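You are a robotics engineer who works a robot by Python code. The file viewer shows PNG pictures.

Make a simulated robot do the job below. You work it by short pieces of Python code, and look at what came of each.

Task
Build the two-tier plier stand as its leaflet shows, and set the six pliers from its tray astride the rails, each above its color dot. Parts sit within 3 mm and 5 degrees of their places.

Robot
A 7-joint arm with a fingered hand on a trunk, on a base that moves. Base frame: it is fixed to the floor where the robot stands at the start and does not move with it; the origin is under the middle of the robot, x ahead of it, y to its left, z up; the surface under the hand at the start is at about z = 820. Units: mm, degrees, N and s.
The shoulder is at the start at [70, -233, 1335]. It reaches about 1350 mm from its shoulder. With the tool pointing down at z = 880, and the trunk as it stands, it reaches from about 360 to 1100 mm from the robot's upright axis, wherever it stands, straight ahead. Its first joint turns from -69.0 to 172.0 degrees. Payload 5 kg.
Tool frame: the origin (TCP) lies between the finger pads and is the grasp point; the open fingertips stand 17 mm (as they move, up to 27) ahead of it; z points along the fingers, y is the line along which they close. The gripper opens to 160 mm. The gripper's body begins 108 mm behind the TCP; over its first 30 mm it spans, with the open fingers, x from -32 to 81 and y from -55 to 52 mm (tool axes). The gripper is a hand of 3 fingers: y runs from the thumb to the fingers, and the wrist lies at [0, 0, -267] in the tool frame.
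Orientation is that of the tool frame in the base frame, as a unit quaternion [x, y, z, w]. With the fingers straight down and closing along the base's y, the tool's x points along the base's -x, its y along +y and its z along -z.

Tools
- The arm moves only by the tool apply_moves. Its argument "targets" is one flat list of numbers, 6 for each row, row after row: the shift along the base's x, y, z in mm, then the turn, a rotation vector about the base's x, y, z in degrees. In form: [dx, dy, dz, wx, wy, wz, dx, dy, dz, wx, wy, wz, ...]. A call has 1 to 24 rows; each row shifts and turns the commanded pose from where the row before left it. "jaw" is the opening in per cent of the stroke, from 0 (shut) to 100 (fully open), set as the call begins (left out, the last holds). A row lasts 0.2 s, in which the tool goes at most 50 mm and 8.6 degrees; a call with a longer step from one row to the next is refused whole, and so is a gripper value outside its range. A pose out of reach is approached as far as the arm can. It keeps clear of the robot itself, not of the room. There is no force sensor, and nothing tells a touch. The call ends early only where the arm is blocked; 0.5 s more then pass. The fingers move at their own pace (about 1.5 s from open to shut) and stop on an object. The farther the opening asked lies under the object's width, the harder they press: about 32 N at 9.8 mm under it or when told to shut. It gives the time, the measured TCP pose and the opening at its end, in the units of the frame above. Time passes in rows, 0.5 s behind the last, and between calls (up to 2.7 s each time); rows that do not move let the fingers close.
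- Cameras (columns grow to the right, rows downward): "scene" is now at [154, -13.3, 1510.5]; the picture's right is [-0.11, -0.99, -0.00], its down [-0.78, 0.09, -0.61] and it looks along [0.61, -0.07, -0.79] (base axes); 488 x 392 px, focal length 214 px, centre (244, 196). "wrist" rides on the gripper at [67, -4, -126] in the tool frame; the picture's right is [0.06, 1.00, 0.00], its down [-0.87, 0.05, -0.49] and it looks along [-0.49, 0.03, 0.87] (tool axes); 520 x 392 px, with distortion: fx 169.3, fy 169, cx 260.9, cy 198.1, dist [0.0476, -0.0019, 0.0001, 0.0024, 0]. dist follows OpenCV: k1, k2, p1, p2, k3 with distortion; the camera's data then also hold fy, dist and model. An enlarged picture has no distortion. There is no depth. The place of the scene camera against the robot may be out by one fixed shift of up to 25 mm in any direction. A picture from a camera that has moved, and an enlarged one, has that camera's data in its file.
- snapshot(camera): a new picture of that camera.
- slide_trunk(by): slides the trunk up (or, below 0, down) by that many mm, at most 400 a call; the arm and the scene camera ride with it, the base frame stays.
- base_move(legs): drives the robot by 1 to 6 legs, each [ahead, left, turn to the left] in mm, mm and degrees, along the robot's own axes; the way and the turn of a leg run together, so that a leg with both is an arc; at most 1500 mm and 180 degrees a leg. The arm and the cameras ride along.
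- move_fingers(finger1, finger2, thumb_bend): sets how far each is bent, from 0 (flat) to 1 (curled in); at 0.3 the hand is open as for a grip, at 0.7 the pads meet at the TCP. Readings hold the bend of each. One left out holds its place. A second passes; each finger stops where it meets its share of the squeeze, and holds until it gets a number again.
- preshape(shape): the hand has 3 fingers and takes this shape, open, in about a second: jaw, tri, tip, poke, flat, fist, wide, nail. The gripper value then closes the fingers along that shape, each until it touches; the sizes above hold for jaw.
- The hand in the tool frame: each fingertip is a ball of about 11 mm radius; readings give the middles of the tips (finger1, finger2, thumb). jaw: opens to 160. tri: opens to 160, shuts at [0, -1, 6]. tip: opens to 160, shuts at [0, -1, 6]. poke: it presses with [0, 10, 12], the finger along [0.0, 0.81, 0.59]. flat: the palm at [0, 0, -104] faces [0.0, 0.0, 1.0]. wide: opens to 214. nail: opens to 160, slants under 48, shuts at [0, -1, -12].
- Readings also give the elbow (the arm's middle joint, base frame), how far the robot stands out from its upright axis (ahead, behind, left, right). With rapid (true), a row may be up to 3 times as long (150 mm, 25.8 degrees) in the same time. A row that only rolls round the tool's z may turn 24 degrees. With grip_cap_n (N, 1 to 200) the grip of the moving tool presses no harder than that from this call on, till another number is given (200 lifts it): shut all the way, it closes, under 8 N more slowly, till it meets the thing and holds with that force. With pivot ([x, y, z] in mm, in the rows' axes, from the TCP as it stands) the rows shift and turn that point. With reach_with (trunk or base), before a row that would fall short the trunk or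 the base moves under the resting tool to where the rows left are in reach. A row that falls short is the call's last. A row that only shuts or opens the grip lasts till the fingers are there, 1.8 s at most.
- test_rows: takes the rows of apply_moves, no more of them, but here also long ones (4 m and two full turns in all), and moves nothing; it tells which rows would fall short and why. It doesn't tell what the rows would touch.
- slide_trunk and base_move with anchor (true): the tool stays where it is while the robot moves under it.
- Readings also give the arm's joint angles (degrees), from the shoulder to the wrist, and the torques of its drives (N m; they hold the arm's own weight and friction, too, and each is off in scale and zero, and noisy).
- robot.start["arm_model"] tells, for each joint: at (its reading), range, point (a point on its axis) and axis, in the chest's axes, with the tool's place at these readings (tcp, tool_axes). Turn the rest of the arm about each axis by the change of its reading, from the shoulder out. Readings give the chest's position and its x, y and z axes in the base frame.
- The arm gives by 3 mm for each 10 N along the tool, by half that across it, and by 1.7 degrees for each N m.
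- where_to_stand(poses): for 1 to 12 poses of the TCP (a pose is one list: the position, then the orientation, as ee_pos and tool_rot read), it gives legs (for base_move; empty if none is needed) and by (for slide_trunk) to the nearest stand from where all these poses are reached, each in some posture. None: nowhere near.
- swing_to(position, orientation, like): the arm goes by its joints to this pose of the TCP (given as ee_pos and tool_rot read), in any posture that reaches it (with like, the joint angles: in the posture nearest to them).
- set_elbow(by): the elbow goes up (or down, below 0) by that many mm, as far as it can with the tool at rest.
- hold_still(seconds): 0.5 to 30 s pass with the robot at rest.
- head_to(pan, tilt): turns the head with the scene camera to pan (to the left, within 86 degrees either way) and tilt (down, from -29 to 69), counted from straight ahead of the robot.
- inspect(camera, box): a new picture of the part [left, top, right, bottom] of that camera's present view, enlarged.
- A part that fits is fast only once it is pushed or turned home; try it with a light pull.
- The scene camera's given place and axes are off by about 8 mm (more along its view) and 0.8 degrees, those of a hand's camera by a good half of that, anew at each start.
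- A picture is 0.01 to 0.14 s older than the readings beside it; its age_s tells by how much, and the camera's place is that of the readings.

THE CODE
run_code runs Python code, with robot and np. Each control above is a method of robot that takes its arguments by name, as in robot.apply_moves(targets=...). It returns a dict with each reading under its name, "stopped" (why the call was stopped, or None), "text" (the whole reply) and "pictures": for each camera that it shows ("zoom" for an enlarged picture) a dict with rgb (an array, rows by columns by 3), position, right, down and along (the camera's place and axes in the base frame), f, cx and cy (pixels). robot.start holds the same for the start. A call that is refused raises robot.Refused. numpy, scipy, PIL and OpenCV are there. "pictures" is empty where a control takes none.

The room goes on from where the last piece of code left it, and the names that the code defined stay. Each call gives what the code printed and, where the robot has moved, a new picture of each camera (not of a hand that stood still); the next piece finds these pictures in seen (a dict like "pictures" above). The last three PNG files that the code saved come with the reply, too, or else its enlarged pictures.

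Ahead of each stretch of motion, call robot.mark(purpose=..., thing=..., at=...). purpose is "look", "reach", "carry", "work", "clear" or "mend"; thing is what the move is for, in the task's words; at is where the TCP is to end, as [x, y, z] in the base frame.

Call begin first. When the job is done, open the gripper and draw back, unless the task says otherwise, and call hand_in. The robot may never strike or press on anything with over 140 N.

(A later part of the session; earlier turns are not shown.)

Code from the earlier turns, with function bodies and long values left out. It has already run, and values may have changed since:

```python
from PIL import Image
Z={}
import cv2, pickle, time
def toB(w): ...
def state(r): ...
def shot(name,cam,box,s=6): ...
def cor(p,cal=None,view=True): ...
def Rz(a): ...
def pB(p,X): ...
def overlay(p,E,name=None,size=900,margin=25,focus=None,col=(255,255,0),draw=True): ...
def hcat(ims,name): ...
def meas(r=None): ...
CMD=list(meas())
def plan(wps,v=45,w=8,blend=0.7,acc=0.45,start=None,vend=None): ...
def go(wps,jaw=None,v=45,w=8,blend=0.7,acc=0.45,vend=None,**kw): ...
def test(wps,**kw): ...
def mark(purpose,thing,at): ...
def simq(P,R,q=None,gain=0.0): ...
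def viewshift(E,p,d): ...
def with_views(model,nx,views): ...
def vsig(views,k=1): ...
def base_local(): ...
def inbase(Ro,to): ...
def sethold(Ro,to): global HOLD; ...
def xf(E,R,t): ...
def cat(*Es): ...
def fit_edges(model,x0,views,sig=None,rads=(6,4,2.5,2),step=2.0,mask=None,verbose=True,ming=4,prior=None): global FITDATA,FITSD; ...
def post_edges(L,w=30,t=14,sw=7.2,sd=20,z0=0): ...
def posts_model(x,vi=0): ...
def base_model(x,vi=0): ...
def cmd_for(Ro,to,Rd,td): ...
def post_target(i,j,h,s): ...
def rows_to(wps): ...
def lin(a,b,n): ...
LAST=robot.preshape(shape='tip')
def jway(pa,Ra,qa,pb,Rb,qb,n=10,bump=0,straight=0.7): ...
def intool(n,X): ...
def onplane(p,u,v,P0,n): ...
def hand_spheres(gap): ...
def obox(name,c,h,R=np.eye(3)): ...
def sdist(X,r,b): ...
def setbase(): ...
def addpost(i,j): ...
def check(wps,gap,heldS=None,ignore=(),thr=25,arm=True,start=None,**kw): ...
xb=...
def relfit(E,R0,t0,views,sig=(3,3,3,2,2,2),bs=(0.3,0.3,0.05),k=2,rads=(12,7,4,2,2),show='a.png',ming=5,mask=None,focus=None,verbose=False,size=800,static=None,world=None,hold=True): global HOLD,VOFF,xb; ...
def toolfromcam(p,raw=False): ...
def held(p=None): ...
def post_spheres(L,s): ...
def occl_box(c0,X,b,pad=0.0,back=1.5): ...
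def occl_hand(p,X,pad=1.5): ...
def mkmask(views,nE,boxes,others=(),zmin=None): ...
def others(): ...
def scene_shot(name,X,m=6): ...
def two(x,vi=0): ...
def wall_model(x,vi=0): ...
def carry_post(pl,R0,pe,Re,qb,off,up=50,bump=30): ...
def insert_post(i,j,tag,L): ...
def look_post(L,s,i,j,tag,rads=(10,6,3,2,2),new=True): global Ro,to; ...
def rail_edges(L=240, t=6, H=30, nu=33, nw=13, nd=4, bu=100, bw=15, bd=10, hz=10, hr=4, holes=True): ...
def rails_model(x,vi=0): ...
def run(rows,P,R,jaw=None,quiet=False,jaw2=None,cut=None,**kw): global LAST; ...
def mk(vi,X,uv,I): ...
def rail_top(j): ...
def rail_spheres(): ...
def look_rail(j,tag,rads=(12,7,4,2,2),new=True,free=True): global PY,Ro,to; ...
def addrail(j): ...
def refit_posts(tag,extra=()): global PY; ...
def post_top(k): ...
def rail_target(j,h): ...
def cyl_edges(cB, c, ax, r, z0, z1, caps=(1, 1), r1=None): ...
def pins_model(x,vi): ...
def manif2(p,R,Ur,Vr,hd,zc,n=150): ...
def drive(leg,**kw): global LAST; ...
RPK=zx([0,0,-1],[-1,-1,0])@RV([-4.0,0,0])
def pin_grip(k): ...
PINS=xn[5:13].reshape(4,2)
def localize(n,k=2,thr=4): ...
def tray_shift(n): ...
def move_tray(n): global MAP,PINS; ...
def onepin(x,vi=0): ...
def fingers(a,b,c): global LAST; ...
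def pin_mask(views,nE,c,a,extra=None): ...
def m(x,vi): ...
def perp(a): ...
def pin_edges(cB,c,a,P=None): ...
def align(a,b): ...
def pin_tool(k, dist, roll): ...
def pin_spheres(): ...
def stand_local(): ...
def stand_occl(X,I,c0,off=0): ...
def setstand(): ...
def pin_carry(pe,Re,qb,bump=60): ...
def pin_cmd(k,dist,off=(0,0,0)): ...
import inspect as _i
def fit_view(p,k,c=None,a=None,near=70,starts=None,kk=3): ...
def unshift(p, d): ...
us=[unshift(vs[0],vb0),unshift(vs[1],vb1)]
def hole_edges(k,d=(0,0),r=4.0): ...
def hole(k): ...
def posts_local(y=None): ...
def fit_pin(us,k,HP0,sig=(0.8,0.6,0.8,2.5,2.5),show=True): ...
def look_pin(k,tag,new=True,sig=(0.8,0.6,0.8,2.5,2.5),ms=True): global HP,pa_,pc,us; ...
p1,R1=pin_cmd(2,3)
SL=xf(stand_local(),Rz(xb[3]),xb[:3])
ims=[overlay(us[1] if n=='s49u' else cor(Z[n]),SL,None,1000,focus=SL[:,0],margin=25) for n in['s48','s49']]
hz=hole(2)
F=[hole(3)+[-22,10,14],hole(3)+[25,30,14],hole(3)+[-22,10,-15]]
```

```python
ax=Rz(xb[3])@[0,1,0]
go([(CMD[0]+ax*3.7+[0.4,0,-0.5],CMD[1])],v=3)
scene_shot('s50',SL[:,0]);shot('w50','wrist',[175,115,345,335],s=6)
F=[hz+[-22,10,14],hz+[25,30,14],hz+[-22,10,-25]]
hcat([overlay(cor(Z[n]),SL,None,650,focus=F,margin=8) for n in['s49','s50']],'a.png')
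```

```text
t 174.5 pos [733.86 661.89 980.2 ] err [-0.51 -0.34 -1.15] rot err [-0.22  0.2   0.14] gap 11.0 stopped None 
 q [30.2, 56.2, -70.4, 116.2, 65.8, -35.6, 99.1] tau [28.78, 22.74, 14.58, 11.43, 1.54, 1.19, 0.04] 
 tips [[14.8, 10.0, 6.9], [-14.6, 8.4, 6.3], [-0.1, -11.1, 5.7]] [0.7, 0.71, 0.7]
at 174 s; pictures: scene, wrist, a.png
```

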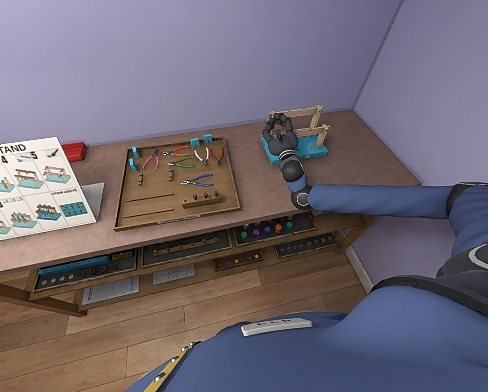

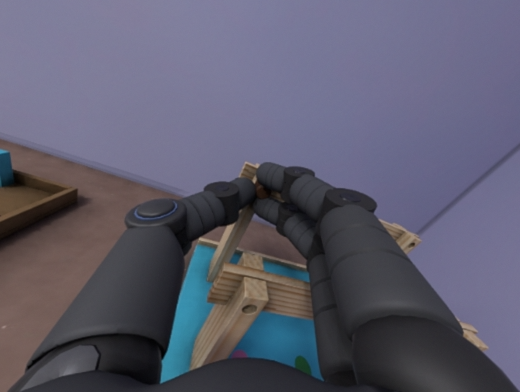

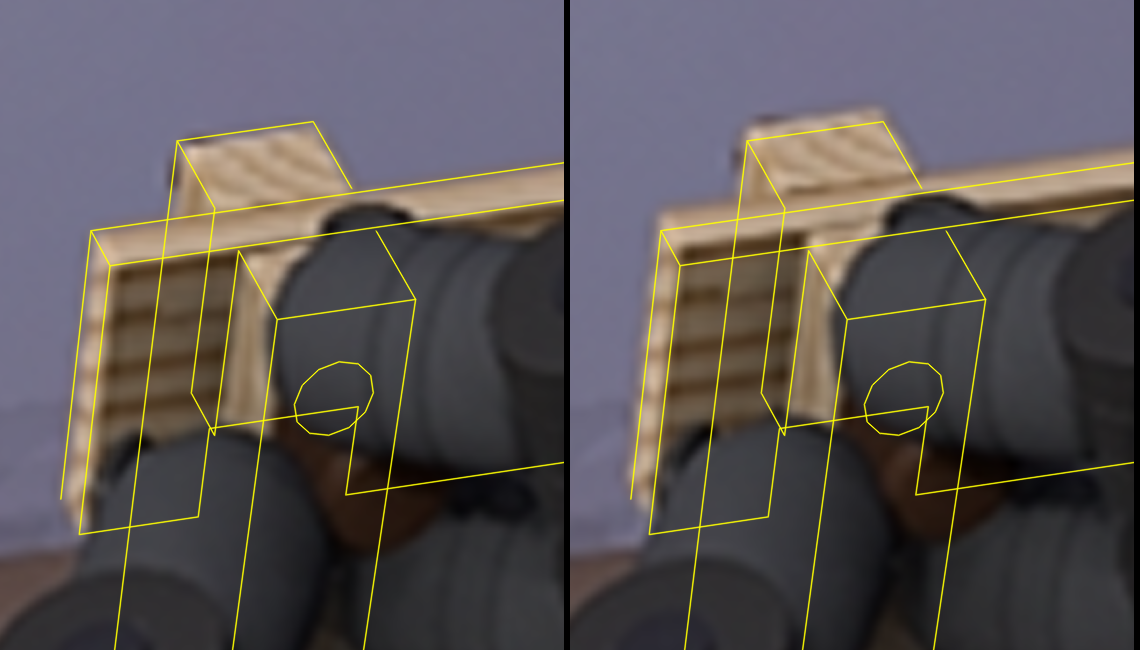

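```python
def diffpic(a,b,name='a.png',s=2):
    A=Z[a]['rgb'].astype(float).mean(2);Bb=Z[b]['rgb'].astype(float).mean(2)
    im=np.stack([A,Bb,Bb],2).clip(0,255).astype(np.uint8);Image.fromarray(cv2.resize(im,None,fx=s,fy=s,interpolation=cv2.INTER_CUBIC)).save(name)
diffpic('s49','s50','a.png',2.4)
Image.fromarray(overlay(cor(Z['s50']),SL,None,1100,focus=SL[:,0],margin=25)).save('b.png')
hcat([overlay(cor(Z[n]),[],None,650,focus=[hz+[-12,10,14],hz+[15,30,14],hz+[-12,-10,-15],hz+[12,-15,-15]],margin=10,draw=False) for n in['w49','w50']],'c.png')
```

```text
at 174 s; pictures: a.png, b.png, c.png
```

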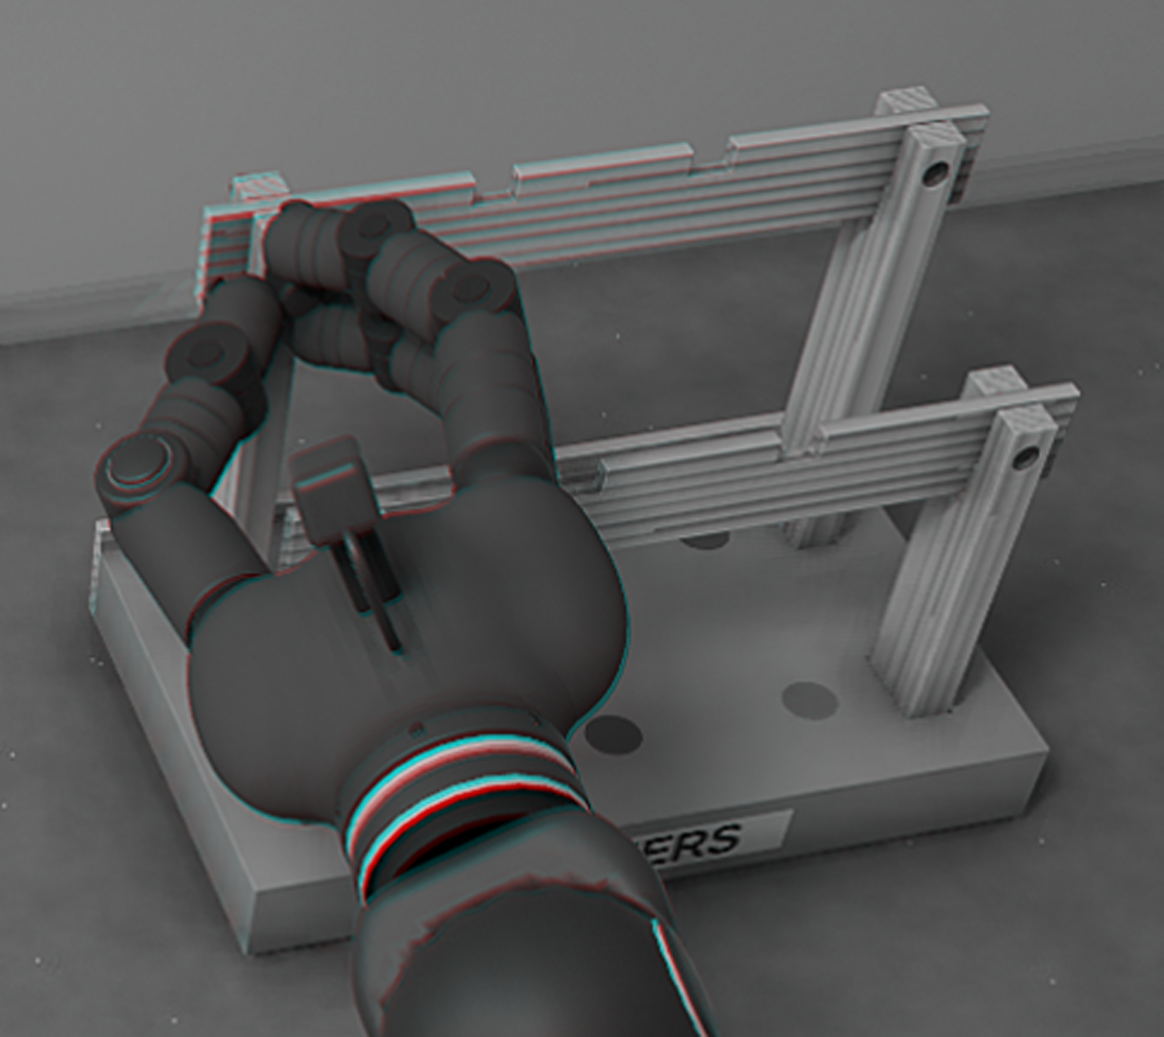

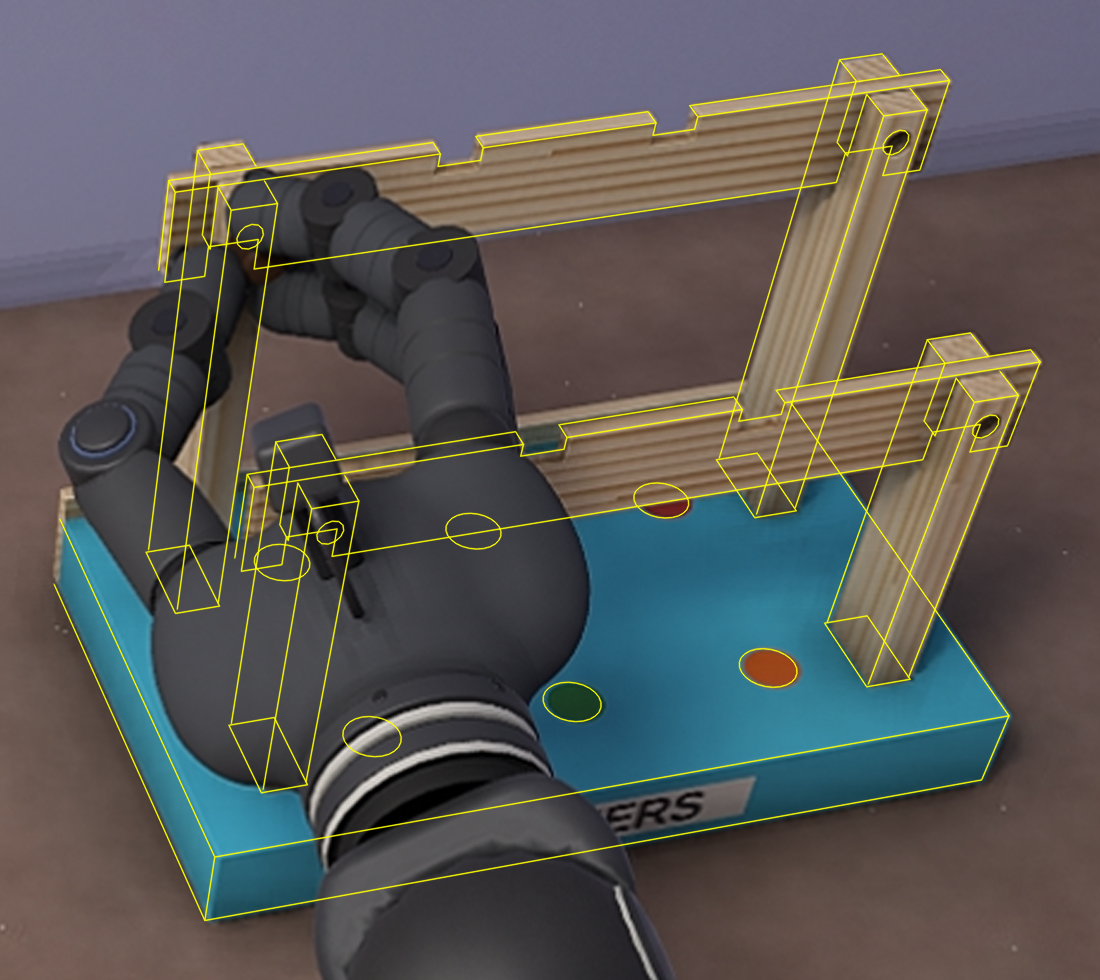

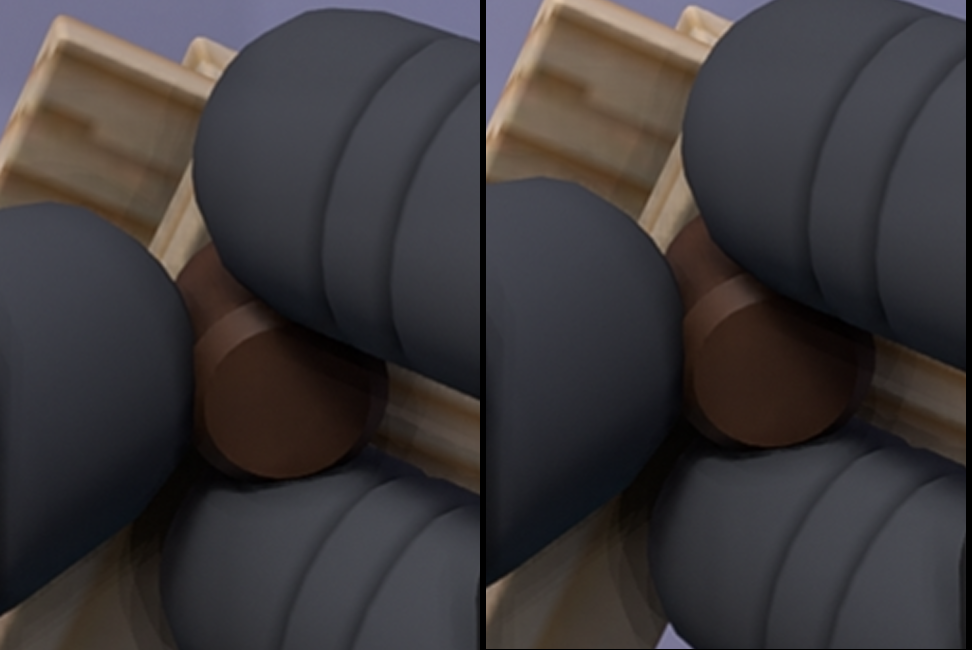

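```python
go([(CMD[0]+ax*2.0,CMD[1])],v=3)
scene_shot('s51',SL[:,0]);shot('w51','wrist',[175,115,345,335],s=6)
F=[hz+[-22,10,14],hz+[25,30,14],hz+[-22,10,-25]]
hcat([overlay(cor(Z[n]),SL,None,650,focus=F,margin=8) for n in['s50','s51']],'a.png')
diffpic('s50','s51','b.png',2.2)
def crop(n,box,s): return cv2.resize(Z[n]['rgb'][box[1]:box[3],box[0]:box[2]],None,fx=s,fy=s,interpolation=cv2.INTER_CUBIC)
u=pB(cor(Z['w50']),hz[None])[0].astype(int);print(u)
hcat([crop(n,(u[0]-130,u[1]-130,u[0]+60,u[1]+90),2.4) for n in['w49','w50','w51']],'c.png')
```

```text
t 175.3 pos [733.77 663.83 980.9 ] err [-0.54 -0.4  -0.45] rot err [-0.41  0.06  0.45] gap 13.4 stopped None 
 q [30.3, 56.2, -70.3, 116.0, 65.5, -35.8, 99.2] tau [30.02, 23.68, 16.5, 11.4, 2.06, 1.49, -0.06] 
 tips [[14.9, 11.0, 6.2], [-15.0, 12.2, 7.4], [0.9, -12.7, 4.7]] [0.7, 0.69, 0.69]
[513 428]
at 176 s; pictures: scene, wrist, a.png, b.png, c.png
```

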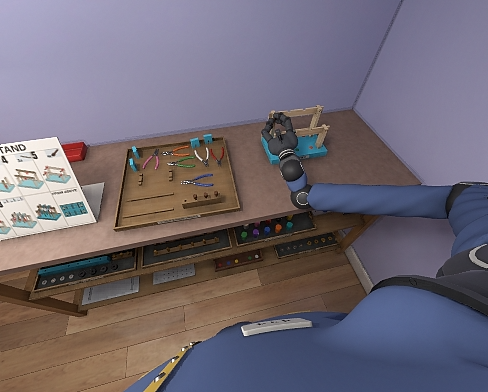

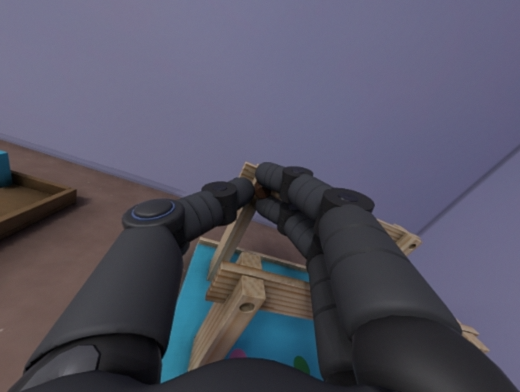

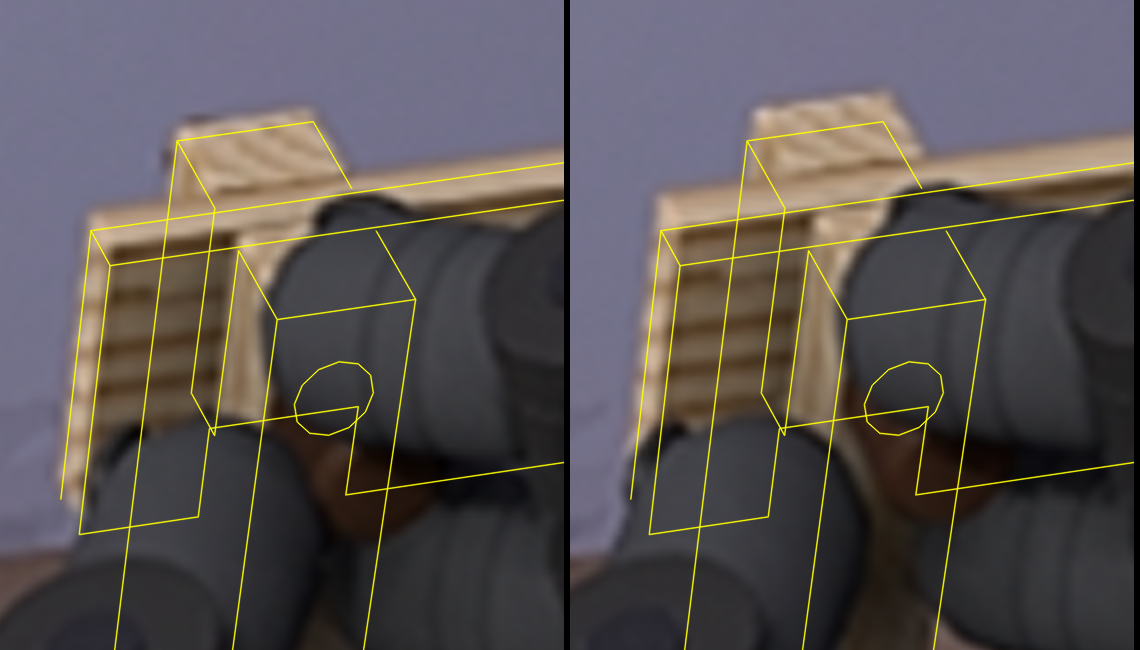

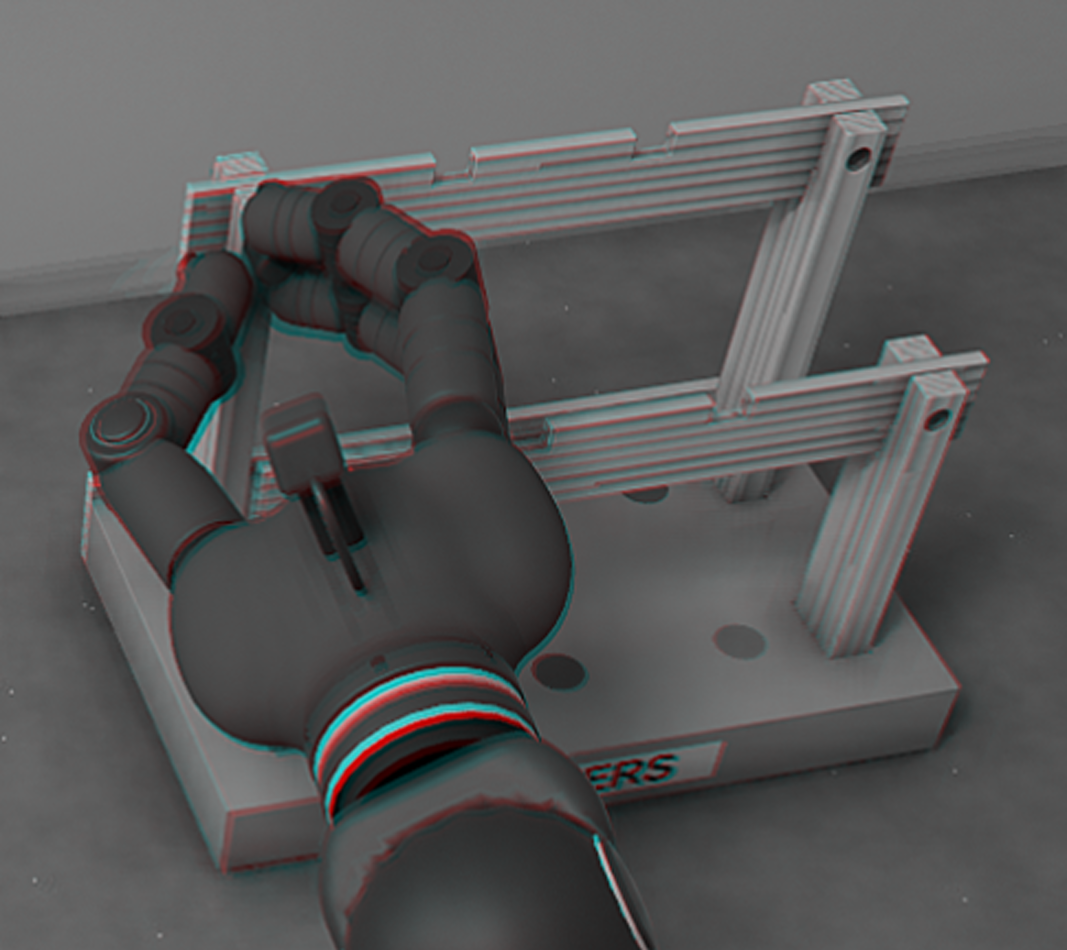

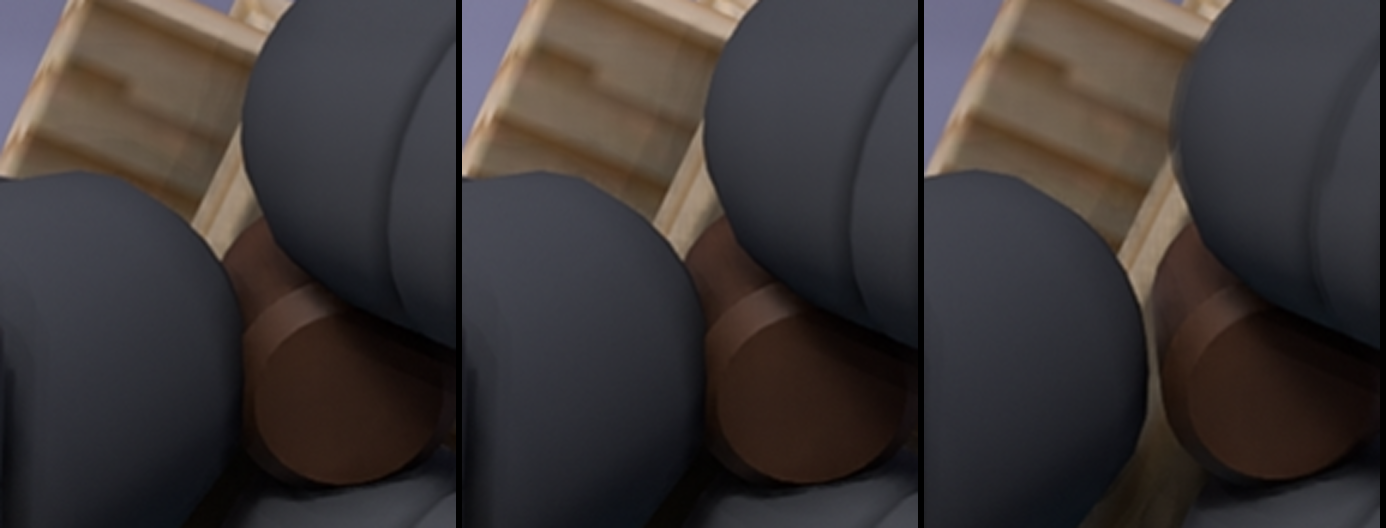

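```python
mark('clear','pin',CMD[0]-ax*26)
go([(CMD[0]-ax*3.0,CMD[1])],v=3)
go([(CMD[0]-ax*1.0,CMD[1]),(CMD[0]-ax*23.0,CMD[1])],jaw=24/1.6,v=8)
scene_shot('s52',SL[:,0]);shot('w52','wrist',[175,115,345,335],s=6)
diffpic('s48','s52','b.png',2.2)
F=[hz+[-22,10,14],hz+[25,30,14],hz+[-22,-15,-25]]
hcat([overlay(cor(Z[n]),SL,None,750,focus=F,margin=8) for n in['w52','s52']],'a.png')
```

```text
t 176.6 pos [734.16 661.23 981.7 ] err [-0.24  0.    0.35] rot err [-0.34  0.16  0.18] gap 13.4 stopped None 
 q [30.1, 56.2, -70.3, 116.3, 65.8, -35.6, 99.0] tau [27.66, 22.27, 17.23, 13.16, 1.66, 1.3, -0.03] 
 tips [[14.9, 12.0, 8.7], [-15.1, 10.9, 6.9], [-0.9, -11.4, 4.9]] [0.69, 0.7, 0.7]
t 178.1 pos [734.3  637.68 980.9 ] err [-0.74 -0.56 -0.45] rot err [-0.35  0.08  0.1 ] gap 22.1 stopped None 
 q [28.2, 56.8, -70.2, 118.6, 68.0, -34.9, 96.8] tau [26.22, 24.01, 15.31, 12.73, 1.73, 1.58, 0.0] 
 tips [[15.1, 22.6, 7.7], [-14.5, 21.9, 7.3], [-0.9, -24.4, 5.4]] [0.64, 0.64, 0.64]
at 178 s; pictures: scene, wrist, b.png, a.png
```

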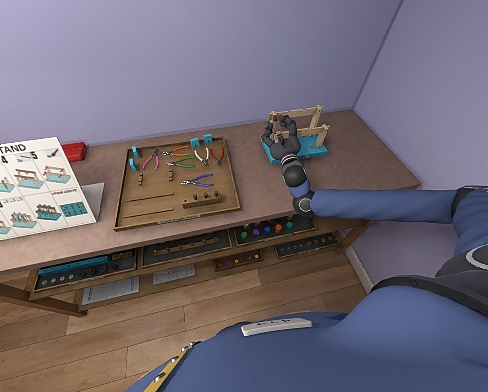

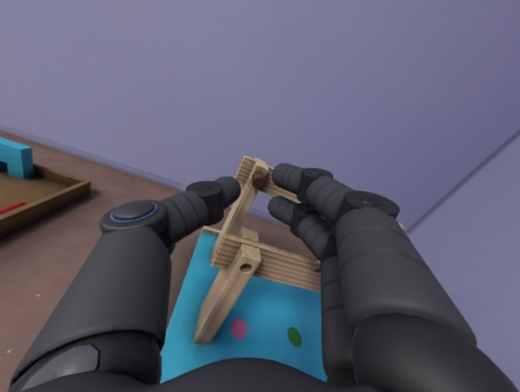

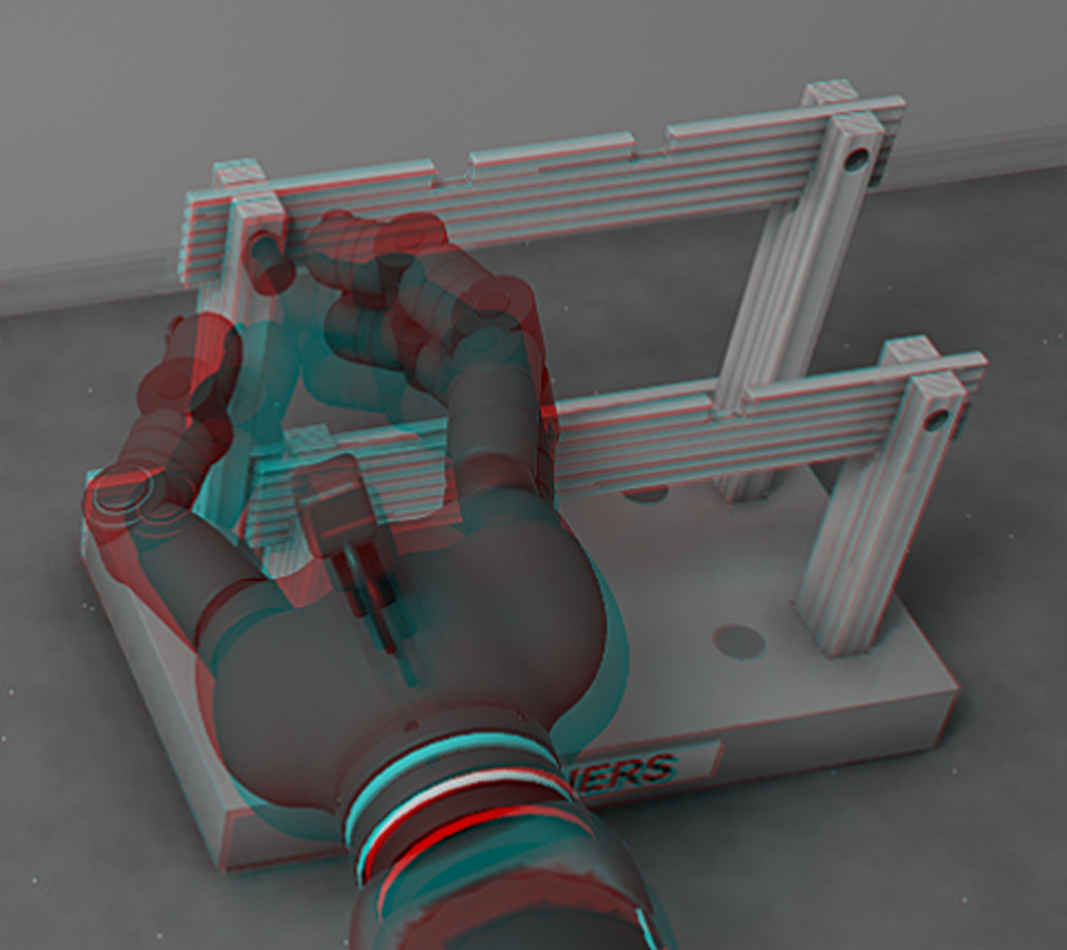

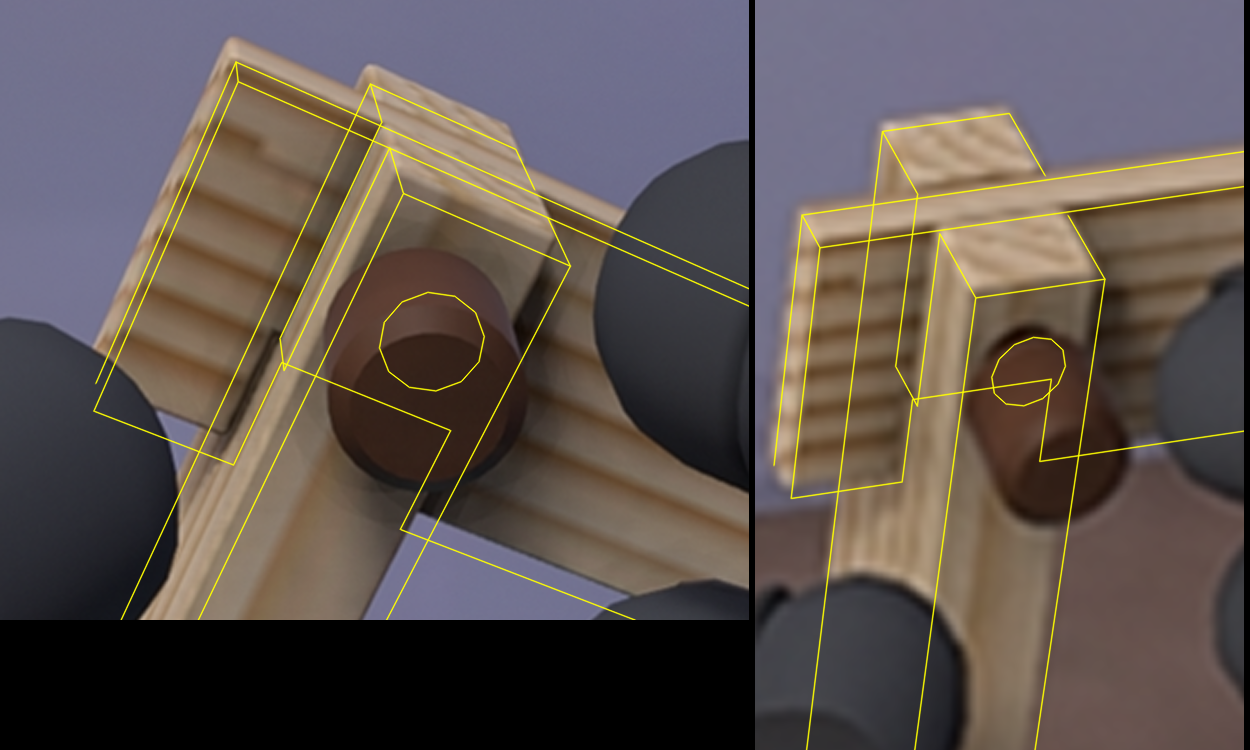

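```python
R=CMD[1];lat=R@np.array([0.4+14.8,5.3-23.3,0]);lat-=ax*(lat@ax)
pA=CMD[0]+lat-ax*1.0;pH=CMD[0]+lat+ax*9.0
print(lat,check([(pA,R),(pH,R)],22,None,12))
mark('work','pin',pH)
go([(CMD[0]+lat*0.4-ax*2.5,R),(pA,R),(pH,R)],v=7,vend=2.5)
scene_shot('s53',SL[:,0]);shot('w53','wrist',[175,115,345,335],s=6)
hcat([overlay(cor(Z[n]),SL,None,650,focus=F,margin=8) for n in['w53','s52','s53']],'a.png')
```

```text
Traceback (most recent call last):
  File "code119", line 3, in <module>
    print(lat,check([(pA,R),(pH,R)],22,None,12))
              ~~~~~^^^^^^^^^^^^^^^^^^^^^^^^^^^^
  File "code42", line 39, in check
    if n in ignore: continue
       ^^^^^^^^^^^
TypeError: argument of type 'int' is not iterable
at 178 s; pictures: none, as the robot has not moved
```

```python
print(lat,check([(pA,R),(pH,R)],gap=22,thr=12))
mark('work','pin',pH)
go([(CMD[0]+lat*0.4-ax*2.5,R),(pA,R),(pH,R)],v=7,vend=2.5)
scene_shot('s53',SL[:,0]);shot('w53','wrist',[175,115,345,335],s=6)
hcat([overlay(cor(Z[n]),SL,None,650,focus=F,margin=8) for n in['w53','s52','s53']],'a.png')
```

```text
2 rows; nearest (mm,row,part): {}
[-22.31  -0.62   7.4 ] None
t 179.6 pos [712.61 647.69 987.5 ] err [ 0.13  1.08 -1.25] rot err [-0.29  0.13  0.37] gap 22.1 stopped None 
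 q [29.5, 54.5, -70.2, 118.4, 68.5, -36.2, 94.3] tau [27.88, 21.87, 14.41, 11.91, 1.46, 1.28, -0.16] 
 tips [[15.1, 22.6, 7.7], [-14.5, 21.9, 7.3], [-0.9, -24.4, 5.4]] [0.64, 0.64, 0.64]
at 180 s; pictures: scene, wrist, a.png
```

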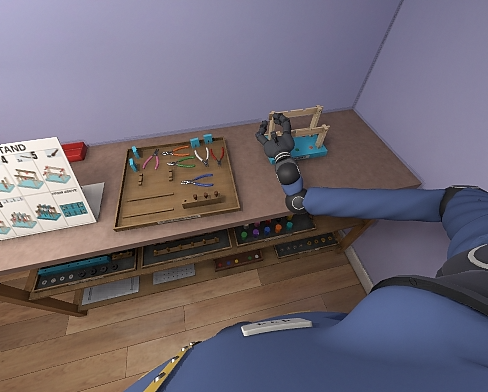

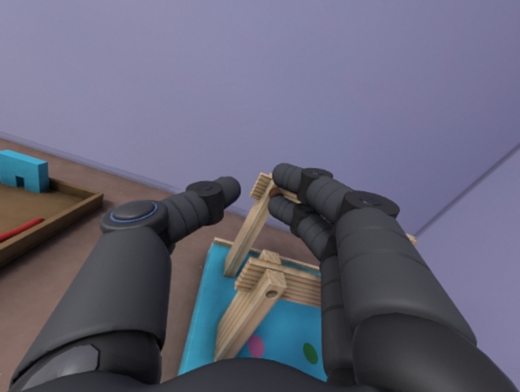

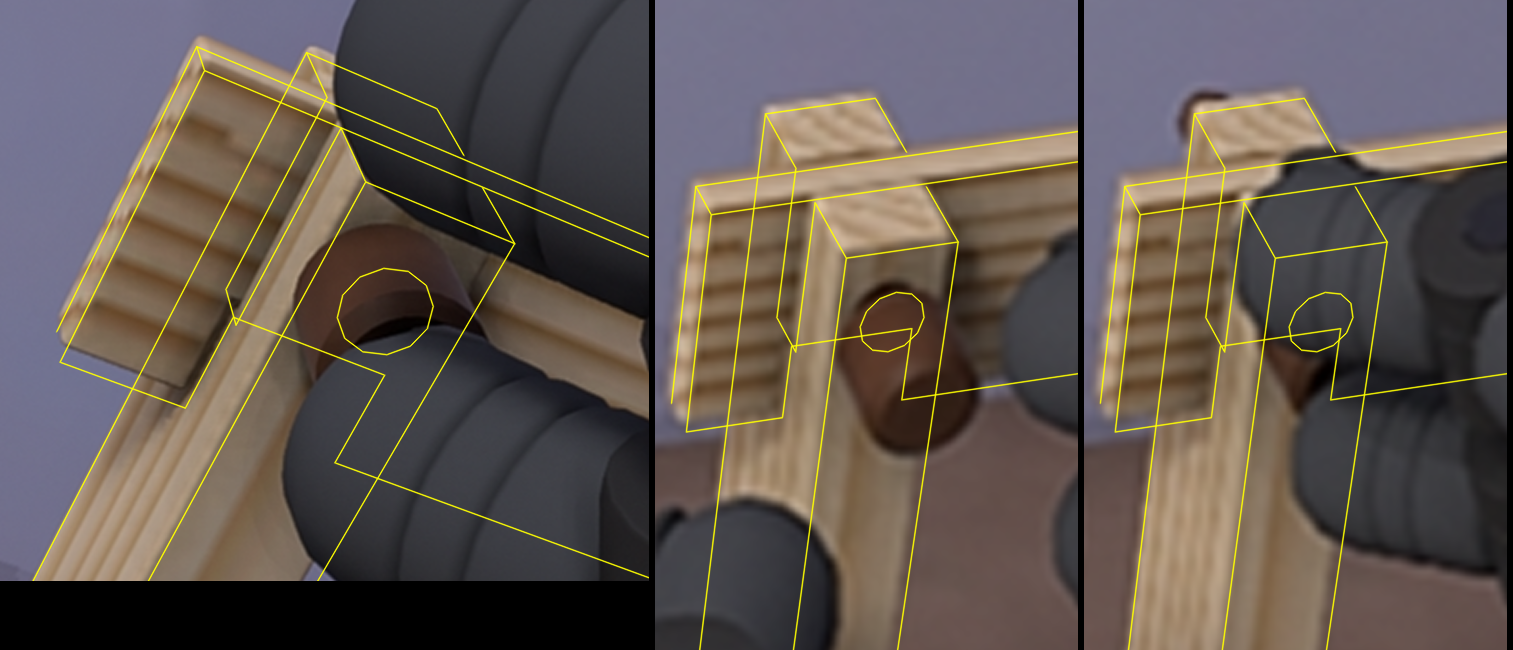

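```python
go([(CMD[0]+ax*1.2,CMD[1])],v=3)
scene_shot('s54',SL[:,0])
F2=[hz+[-12,30,12],hz+[12,45,12],hz+[-12,10,5]]
hcat([overlay(cor(Z[n]),SL,None,450,focus=F2,margin=8) for n in['s52','s53','s54']],'a.png')
```

```text
t 180.2 pos [712.88 648.7  988.  ] err [ 0.44  0.89 -0.75] rot err [-0.29  0.13  0.37] gap 22.1 stopped None 
 q [29.6, 54.5, -70.1, 118.3, 68.3, -36.2, 94.5] tau [28.97, 23.47, 14.2, 11.75, 1.57, 1.51, -0.16] 
 tips [[15.1, 22.6, 7.7], [-14.5, 21.9, 7.3], [-0.9, -24.4, 5.4]] [0.64, 0.64, 0.64]
at 180 s; pictures: scene, wrist, a.png
```

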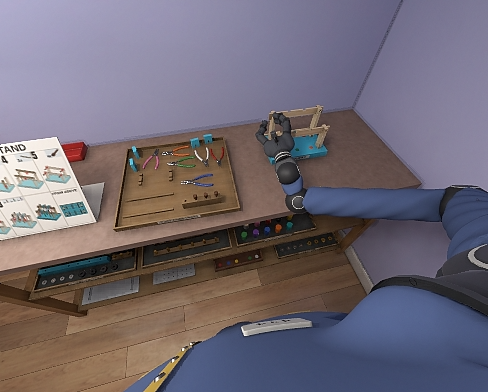

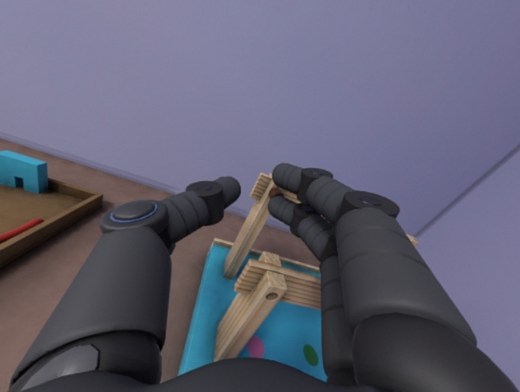

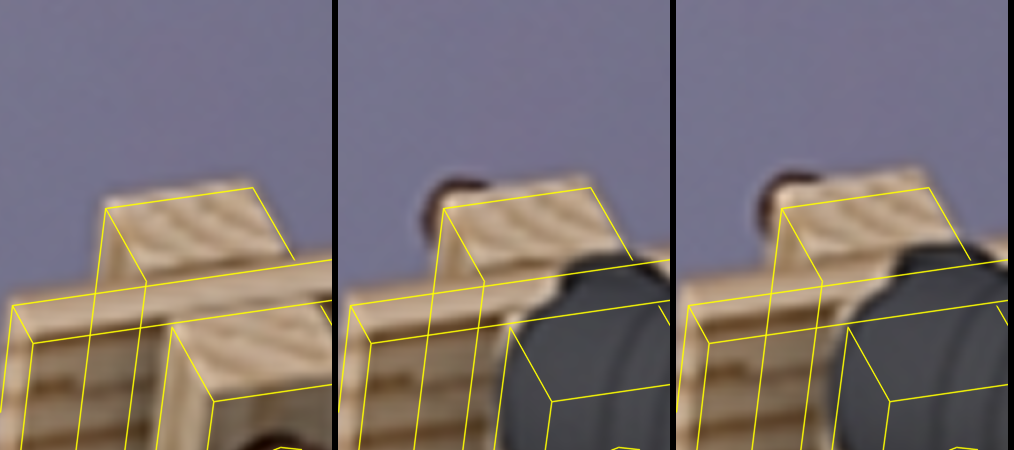

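```python
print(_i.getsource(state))
for n in list(Z)[-26:]:
    st=Z[n].get('st');print(n,st if n[0]=='w' else '')
```

```text
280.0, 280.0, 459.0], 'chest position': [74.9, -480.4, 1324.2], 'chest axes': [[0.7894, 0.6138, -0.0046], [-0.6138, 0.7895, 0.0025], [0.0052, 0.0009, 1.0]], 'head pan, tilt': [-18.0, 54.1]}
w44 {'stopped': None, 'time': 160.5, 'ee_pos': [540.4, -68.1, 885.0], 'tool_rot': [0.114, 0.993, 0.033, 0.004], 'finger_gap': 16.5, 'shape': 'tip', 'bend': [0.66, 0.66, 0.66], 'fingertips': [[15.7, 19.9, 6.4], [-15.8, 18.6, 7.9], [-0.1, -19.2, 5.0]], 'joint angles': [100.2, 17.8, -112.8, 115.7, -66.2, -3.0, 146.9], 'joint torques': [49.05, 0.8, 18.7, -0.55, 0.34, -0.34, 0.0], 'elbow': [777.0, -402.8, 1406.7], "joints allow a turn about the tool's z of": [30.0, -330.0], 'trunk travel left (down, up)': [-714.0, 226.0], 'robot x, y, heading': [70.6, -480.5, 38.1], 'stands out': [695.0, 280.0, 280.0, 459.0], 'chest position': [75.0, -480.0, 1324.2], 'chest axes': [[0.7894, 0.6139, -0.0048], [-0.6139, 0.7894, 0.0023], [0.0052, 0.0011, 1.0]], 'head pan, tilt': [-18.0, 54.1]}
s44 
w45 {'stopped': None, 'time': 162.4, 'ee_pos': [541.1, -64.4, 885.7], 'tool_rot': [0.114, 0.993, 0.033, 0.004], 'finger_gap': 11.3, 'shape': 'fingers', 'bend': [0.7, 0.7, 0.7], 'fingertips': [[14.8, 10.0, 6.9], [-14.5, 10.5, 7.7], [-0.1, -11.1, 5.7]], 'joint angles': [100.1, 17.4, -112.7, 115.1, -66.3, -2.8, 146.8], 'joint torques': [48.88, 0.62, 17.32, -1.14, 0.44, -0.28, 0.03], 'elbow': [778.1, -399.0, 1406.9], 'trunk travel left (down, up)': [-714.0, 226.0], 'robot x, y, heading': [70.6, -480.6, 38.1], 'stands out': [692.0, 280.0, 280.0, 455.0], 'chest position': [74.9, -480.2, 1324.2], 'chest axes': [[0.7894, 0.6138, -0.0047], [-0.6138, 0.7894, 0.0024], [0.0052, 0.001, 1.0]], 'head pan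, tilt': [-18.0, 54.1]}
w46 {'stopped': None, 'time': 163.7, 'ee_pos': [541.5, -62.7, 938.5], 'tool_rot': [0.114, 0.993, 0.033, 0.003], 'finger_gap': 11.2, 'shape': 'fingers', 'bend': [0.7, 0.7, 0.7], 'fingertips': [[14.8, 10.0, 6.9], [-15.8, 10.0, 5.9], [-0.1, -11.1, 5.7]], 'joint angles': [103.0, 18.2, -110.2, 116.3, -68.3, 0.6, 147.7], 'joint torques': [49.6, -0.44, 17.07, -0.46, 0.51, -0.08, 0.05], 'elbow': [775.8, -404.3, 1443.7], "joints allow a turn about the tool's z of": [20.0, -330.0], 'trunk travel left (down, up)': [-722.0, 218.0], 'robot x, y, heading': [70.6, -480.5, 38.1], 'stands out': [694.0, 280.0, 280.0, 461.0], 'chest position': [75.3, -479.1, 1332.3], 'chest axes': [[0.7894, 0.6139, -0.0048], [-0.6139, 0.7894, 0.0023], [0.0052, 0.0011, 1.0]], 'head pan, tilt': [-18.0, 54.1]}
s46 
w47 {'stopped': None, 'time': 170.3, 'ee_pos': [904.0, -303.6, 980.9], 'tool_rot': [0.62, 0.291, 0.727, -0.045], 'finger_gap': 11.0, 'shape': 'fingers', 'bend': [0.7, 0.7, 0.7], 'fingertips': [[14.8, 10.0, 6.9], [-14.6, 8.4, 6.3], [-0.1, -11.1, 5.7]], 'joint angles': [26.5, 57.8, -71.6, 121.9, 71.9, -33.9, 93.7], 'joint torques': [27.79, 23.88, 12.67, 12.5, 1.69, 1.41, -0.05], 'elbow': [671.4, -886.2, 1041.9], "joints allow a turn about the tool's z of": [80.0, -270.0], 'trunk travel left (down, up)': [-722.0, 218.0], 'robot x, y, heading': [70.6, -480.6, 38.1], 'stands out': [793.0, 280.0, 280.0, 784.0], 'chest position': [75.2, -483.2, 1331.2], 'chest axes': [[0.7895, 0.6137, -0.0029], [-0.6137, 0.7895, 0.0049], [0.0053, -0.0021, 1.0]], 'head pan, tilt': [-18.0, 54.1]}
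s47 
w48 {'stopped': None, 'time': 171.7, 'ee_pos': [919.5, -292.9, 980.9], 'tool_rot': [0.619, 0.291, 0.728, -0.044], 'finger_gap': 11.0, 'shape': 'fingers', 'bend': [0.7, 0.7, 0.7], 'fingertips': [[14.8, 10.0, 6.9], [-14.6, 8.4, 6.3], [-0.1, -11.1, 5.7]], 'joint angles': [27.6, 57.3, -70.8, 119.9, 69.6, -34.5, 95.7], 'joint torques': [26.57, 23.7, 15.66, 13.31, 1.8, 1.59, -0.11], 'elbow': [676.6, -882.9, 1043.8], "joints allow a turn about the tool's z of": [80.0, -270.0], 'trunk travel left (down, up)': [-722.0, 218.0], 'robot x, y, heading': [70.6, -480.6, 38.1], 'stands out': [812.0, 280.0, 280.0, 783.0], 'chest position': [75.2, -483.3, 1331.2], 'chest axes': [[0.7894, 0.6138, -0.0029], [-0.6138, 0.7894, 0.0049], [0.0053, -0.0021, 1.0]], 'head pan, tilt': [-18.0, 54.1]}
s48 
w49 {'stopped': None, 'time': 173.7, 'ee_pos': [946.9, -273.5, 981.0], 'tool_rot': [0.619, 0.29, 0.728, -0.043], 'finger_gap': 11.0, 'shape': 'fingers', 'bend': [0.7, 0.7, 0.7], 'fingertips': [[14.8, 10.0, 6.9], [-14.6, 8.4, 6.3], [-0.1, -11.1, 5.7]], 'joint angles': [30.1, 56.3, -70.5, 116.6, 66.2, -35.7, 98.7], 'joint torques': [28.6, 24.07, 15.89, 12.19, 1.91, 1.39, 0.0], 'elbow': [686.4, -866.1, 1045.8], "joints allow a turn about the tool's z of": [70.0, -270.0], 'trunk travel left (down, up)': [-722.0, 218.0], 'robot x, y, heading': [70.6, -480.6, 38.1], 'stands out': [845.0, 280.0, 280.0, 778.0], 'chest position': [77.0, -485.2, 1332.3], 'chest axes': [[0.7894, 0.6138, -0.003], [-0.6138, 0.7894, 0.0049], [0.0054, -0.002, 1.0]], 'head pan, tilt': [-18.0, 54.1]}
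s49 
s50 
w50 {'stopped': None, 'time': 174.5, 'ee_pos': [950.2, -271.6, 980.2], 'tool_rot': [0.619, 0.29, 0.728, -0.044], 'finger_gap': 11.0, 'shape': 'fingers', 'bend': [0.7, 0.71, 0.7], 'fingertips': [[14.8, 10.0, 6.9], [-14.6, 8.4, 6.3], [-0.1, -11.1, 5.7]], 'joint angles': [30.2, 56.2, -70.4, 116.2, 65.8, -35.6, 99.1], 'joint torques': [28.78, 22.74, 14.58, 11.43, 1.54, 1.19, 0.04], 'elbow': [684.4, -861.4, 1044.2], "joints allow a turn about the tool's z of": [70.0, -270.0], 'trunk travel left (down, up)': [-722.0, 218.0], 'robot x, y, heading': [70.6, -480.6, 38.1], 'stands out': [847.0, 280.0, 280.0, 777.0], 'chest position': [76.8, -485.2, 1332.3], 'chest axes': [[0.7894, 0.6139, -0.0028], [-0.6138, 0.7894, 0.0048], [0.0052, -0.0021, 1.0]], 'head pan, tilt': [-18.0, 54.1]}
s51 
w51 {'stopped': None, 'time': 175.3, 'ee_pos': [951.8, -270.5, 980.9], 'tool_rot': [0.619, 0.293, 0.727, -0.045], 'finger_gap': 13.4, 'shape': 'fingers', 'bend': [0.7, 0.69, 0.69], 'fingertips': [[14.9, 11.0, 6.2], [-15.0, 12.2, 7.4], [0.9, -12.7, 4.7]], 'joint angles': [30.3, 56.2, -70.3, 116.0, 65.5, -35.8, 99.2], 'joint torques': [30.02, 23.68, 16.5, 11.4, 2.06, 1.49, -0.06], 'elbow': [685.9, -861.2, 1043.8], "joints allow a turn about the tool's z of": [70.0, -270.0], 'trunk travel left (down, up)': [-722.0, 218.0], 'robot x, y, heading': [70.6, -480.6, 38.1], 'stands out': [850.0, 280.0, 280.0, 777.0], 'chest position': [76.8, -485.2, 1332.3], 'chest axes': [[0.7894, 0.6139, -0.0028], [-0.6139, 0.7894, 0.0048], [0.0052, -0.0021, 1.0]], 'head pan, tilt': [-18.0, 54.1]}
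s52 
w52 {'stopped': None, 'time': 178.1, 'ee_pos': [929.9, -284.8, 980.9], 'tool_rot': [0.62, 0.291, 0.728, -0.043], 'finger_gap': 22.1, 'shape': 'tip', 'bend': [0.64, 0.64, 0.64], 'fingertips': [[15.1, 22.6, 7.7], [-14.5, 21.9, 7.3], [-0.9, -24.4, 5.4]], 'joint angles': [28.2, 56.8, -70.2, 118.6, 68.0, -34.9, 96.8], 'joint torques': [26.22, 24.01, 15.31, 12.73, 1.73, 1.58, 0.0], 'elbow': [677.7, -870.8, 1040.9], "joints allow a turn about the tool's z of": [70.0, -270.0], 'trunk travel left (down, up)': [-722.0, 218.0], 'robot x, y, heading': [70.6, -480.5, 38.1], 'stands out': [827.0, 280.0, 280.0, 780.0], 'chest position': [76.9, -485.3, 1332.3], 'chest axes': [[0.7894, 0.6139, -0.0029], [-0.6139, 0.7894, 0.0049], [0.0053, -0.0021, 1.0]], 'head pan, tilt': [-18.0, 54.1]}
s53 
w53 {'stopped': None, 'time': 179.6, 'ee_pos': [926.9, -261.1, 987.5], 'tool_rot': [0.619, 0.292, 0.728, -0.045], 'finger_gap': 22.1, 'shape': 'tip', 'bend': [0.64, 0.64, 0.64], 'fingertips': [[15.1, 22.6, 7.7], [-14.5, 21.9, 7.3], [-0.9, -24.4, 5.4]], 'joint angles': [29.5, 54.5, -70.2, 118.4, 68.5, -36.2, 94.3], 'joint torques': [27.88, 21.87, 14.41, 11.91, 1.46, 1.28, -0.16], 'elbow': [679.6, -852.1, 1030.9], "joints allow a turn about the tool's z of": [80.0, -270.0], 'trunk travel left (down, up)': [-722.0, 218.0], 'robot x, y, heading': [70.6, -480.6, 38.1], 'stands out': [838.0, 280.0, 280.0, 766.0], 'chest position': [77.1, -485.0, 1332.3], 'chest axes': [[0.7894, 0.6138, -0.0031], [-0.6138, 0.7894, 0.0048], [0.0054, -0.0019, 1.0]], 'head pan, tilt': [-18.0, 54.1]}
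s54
at 180 s; pictures: none, as the robot has not moved
```

```python
obox('spin2',hole(2)+ax*15,[7,29,7],Rz(xb[3]))
QPK=[100.1,17.4,-112.7,115.1,-66.3,-2.8,146.8]
def to_pin(k,back=25,up=15,bump=50):
    ax=Rz(xb[3])@[0,1,0];p0=CMD[0]-ax*back+[0,0,up];pg=pin_grip(k);ph=pg+[0,0,70]
    return [(CMD[0]-ax*10,CMD[1]),(p0,CMD[1])]+jway(p0,CMD[1],LAST['joint angles'],ph,RPK,QPK,n=10,bump=bump,straight=0.8)+[(pg+[0,0,16],RPK)]
W=to_pin(1);check(W,22,thr=40);t=test(W)
rows,P,R=plan(W);print(simq(P,R)[::3].round(0))
```

```text
25 rows; nearest (mm,row,part): {'spin2': (3.4, 0.25, 2), 'pin1': (8.8, 25, 1), 'pin2': (11.2, 25, 3), 'post-11': (17.8, 0.25, 2), 'block': (24.8, 25, 3), 'srail-1': (25.0, 0.25, 12), 'post-1-1': (25.9, 0.25, 2), 'srail1': (29.8, 0.25, 2)}
25 rows: every row is in reach
fingertips at the last pose, as now bent (base frame): [[551.0, -70.0, 895.0], [580.0, -78.0, 895.0], [556.0, -119.0, 894.0]]
[[  29.   55.  -70.  120.   70.  -36.   93.    1. 1026.]
 [  34.   62.  -77.  124.   54.  -24.  106.    1. 1095.]
 [  42.   67.  -79.  124.   34.   -9.  115.    1. 1148.]
 [  51.   68.  -80.  122.   12.    5.  117.    1. 1184.]
 [  63.   65.  -81.  121.  -13.   11.  116.    1. 1212.]
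 [  75.   57.  -84.  121.  -38.   10.  117.    1. 1246.]
 [  85.   45.  -89.  121.  -59.    3.  124.    1. 1296.]
 [  94.   29.  -98.  119.  -74.   -2.  140.    1. 1367.]
 [  93.   24. -103.  116.  -76.   -6.  143.    1. 1350.]]
at 180 s; pictures: scene, wrist
```

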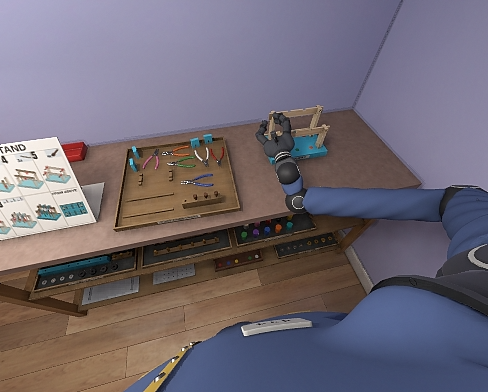

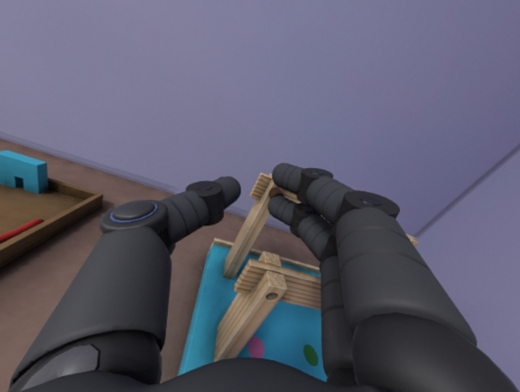

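```python
mark('reach','pin',pin_grip(1))
go(W,jaw=17/1.6,vend=0.25)
shot('w55','wrist',[130,80,400,330],s=4);p=localize('w55')
pt,Rt=toolfromcam(p);print(pt,CMD[0],meas()[0])
def pins_model(c,ks):
    return cat(*[pin_edges(c,np.array([*PINS[k],869.5]),np.array([0,0,-1.]))[:-8] for k in ks])
E=pins_model(toB(p['position']),[1,2,3])
Image.fromarray(overlay(p,E,None,900,focus=E[:,0],margin=60)).save('a.png')
scene_shot('s55',SL[:,0]);Image.fromarray(overlay(cor(Z['s55']),SL,None,1100,focus=SL[:,0],margin=25)).save('b.png')
```

```text
t 186.7 pos [376.38 423.62 900.4 ] err [-2.87 -0.74 -0.89] rot err [-0.12 -0.    0.36] gap 15.8 stopped None 
 q [97.7, 22.6, -109.0, 117.8, -70.4, -4.4, 144.4] tau [48.19, -1.02, 17.39, -0.04, 0.59, -0.15, -0.16] 
 tips [[15.4, 19.1, 6.9], [-15.5, 19.1, 7.1], [0.2, -19.6, 5.5]] [0.66, 0.66, 0.66]
localize w55 13 specks [-1.03 -0.36  0.46] [-0.03 -0.06  0.02] med px 0.09
[378.76 423.86 900.76] [379.24 424.36 901.29] [376.38 423.62 900.4 ]
at 187 s; pictures: scene, wrist, a.png, b.png
```

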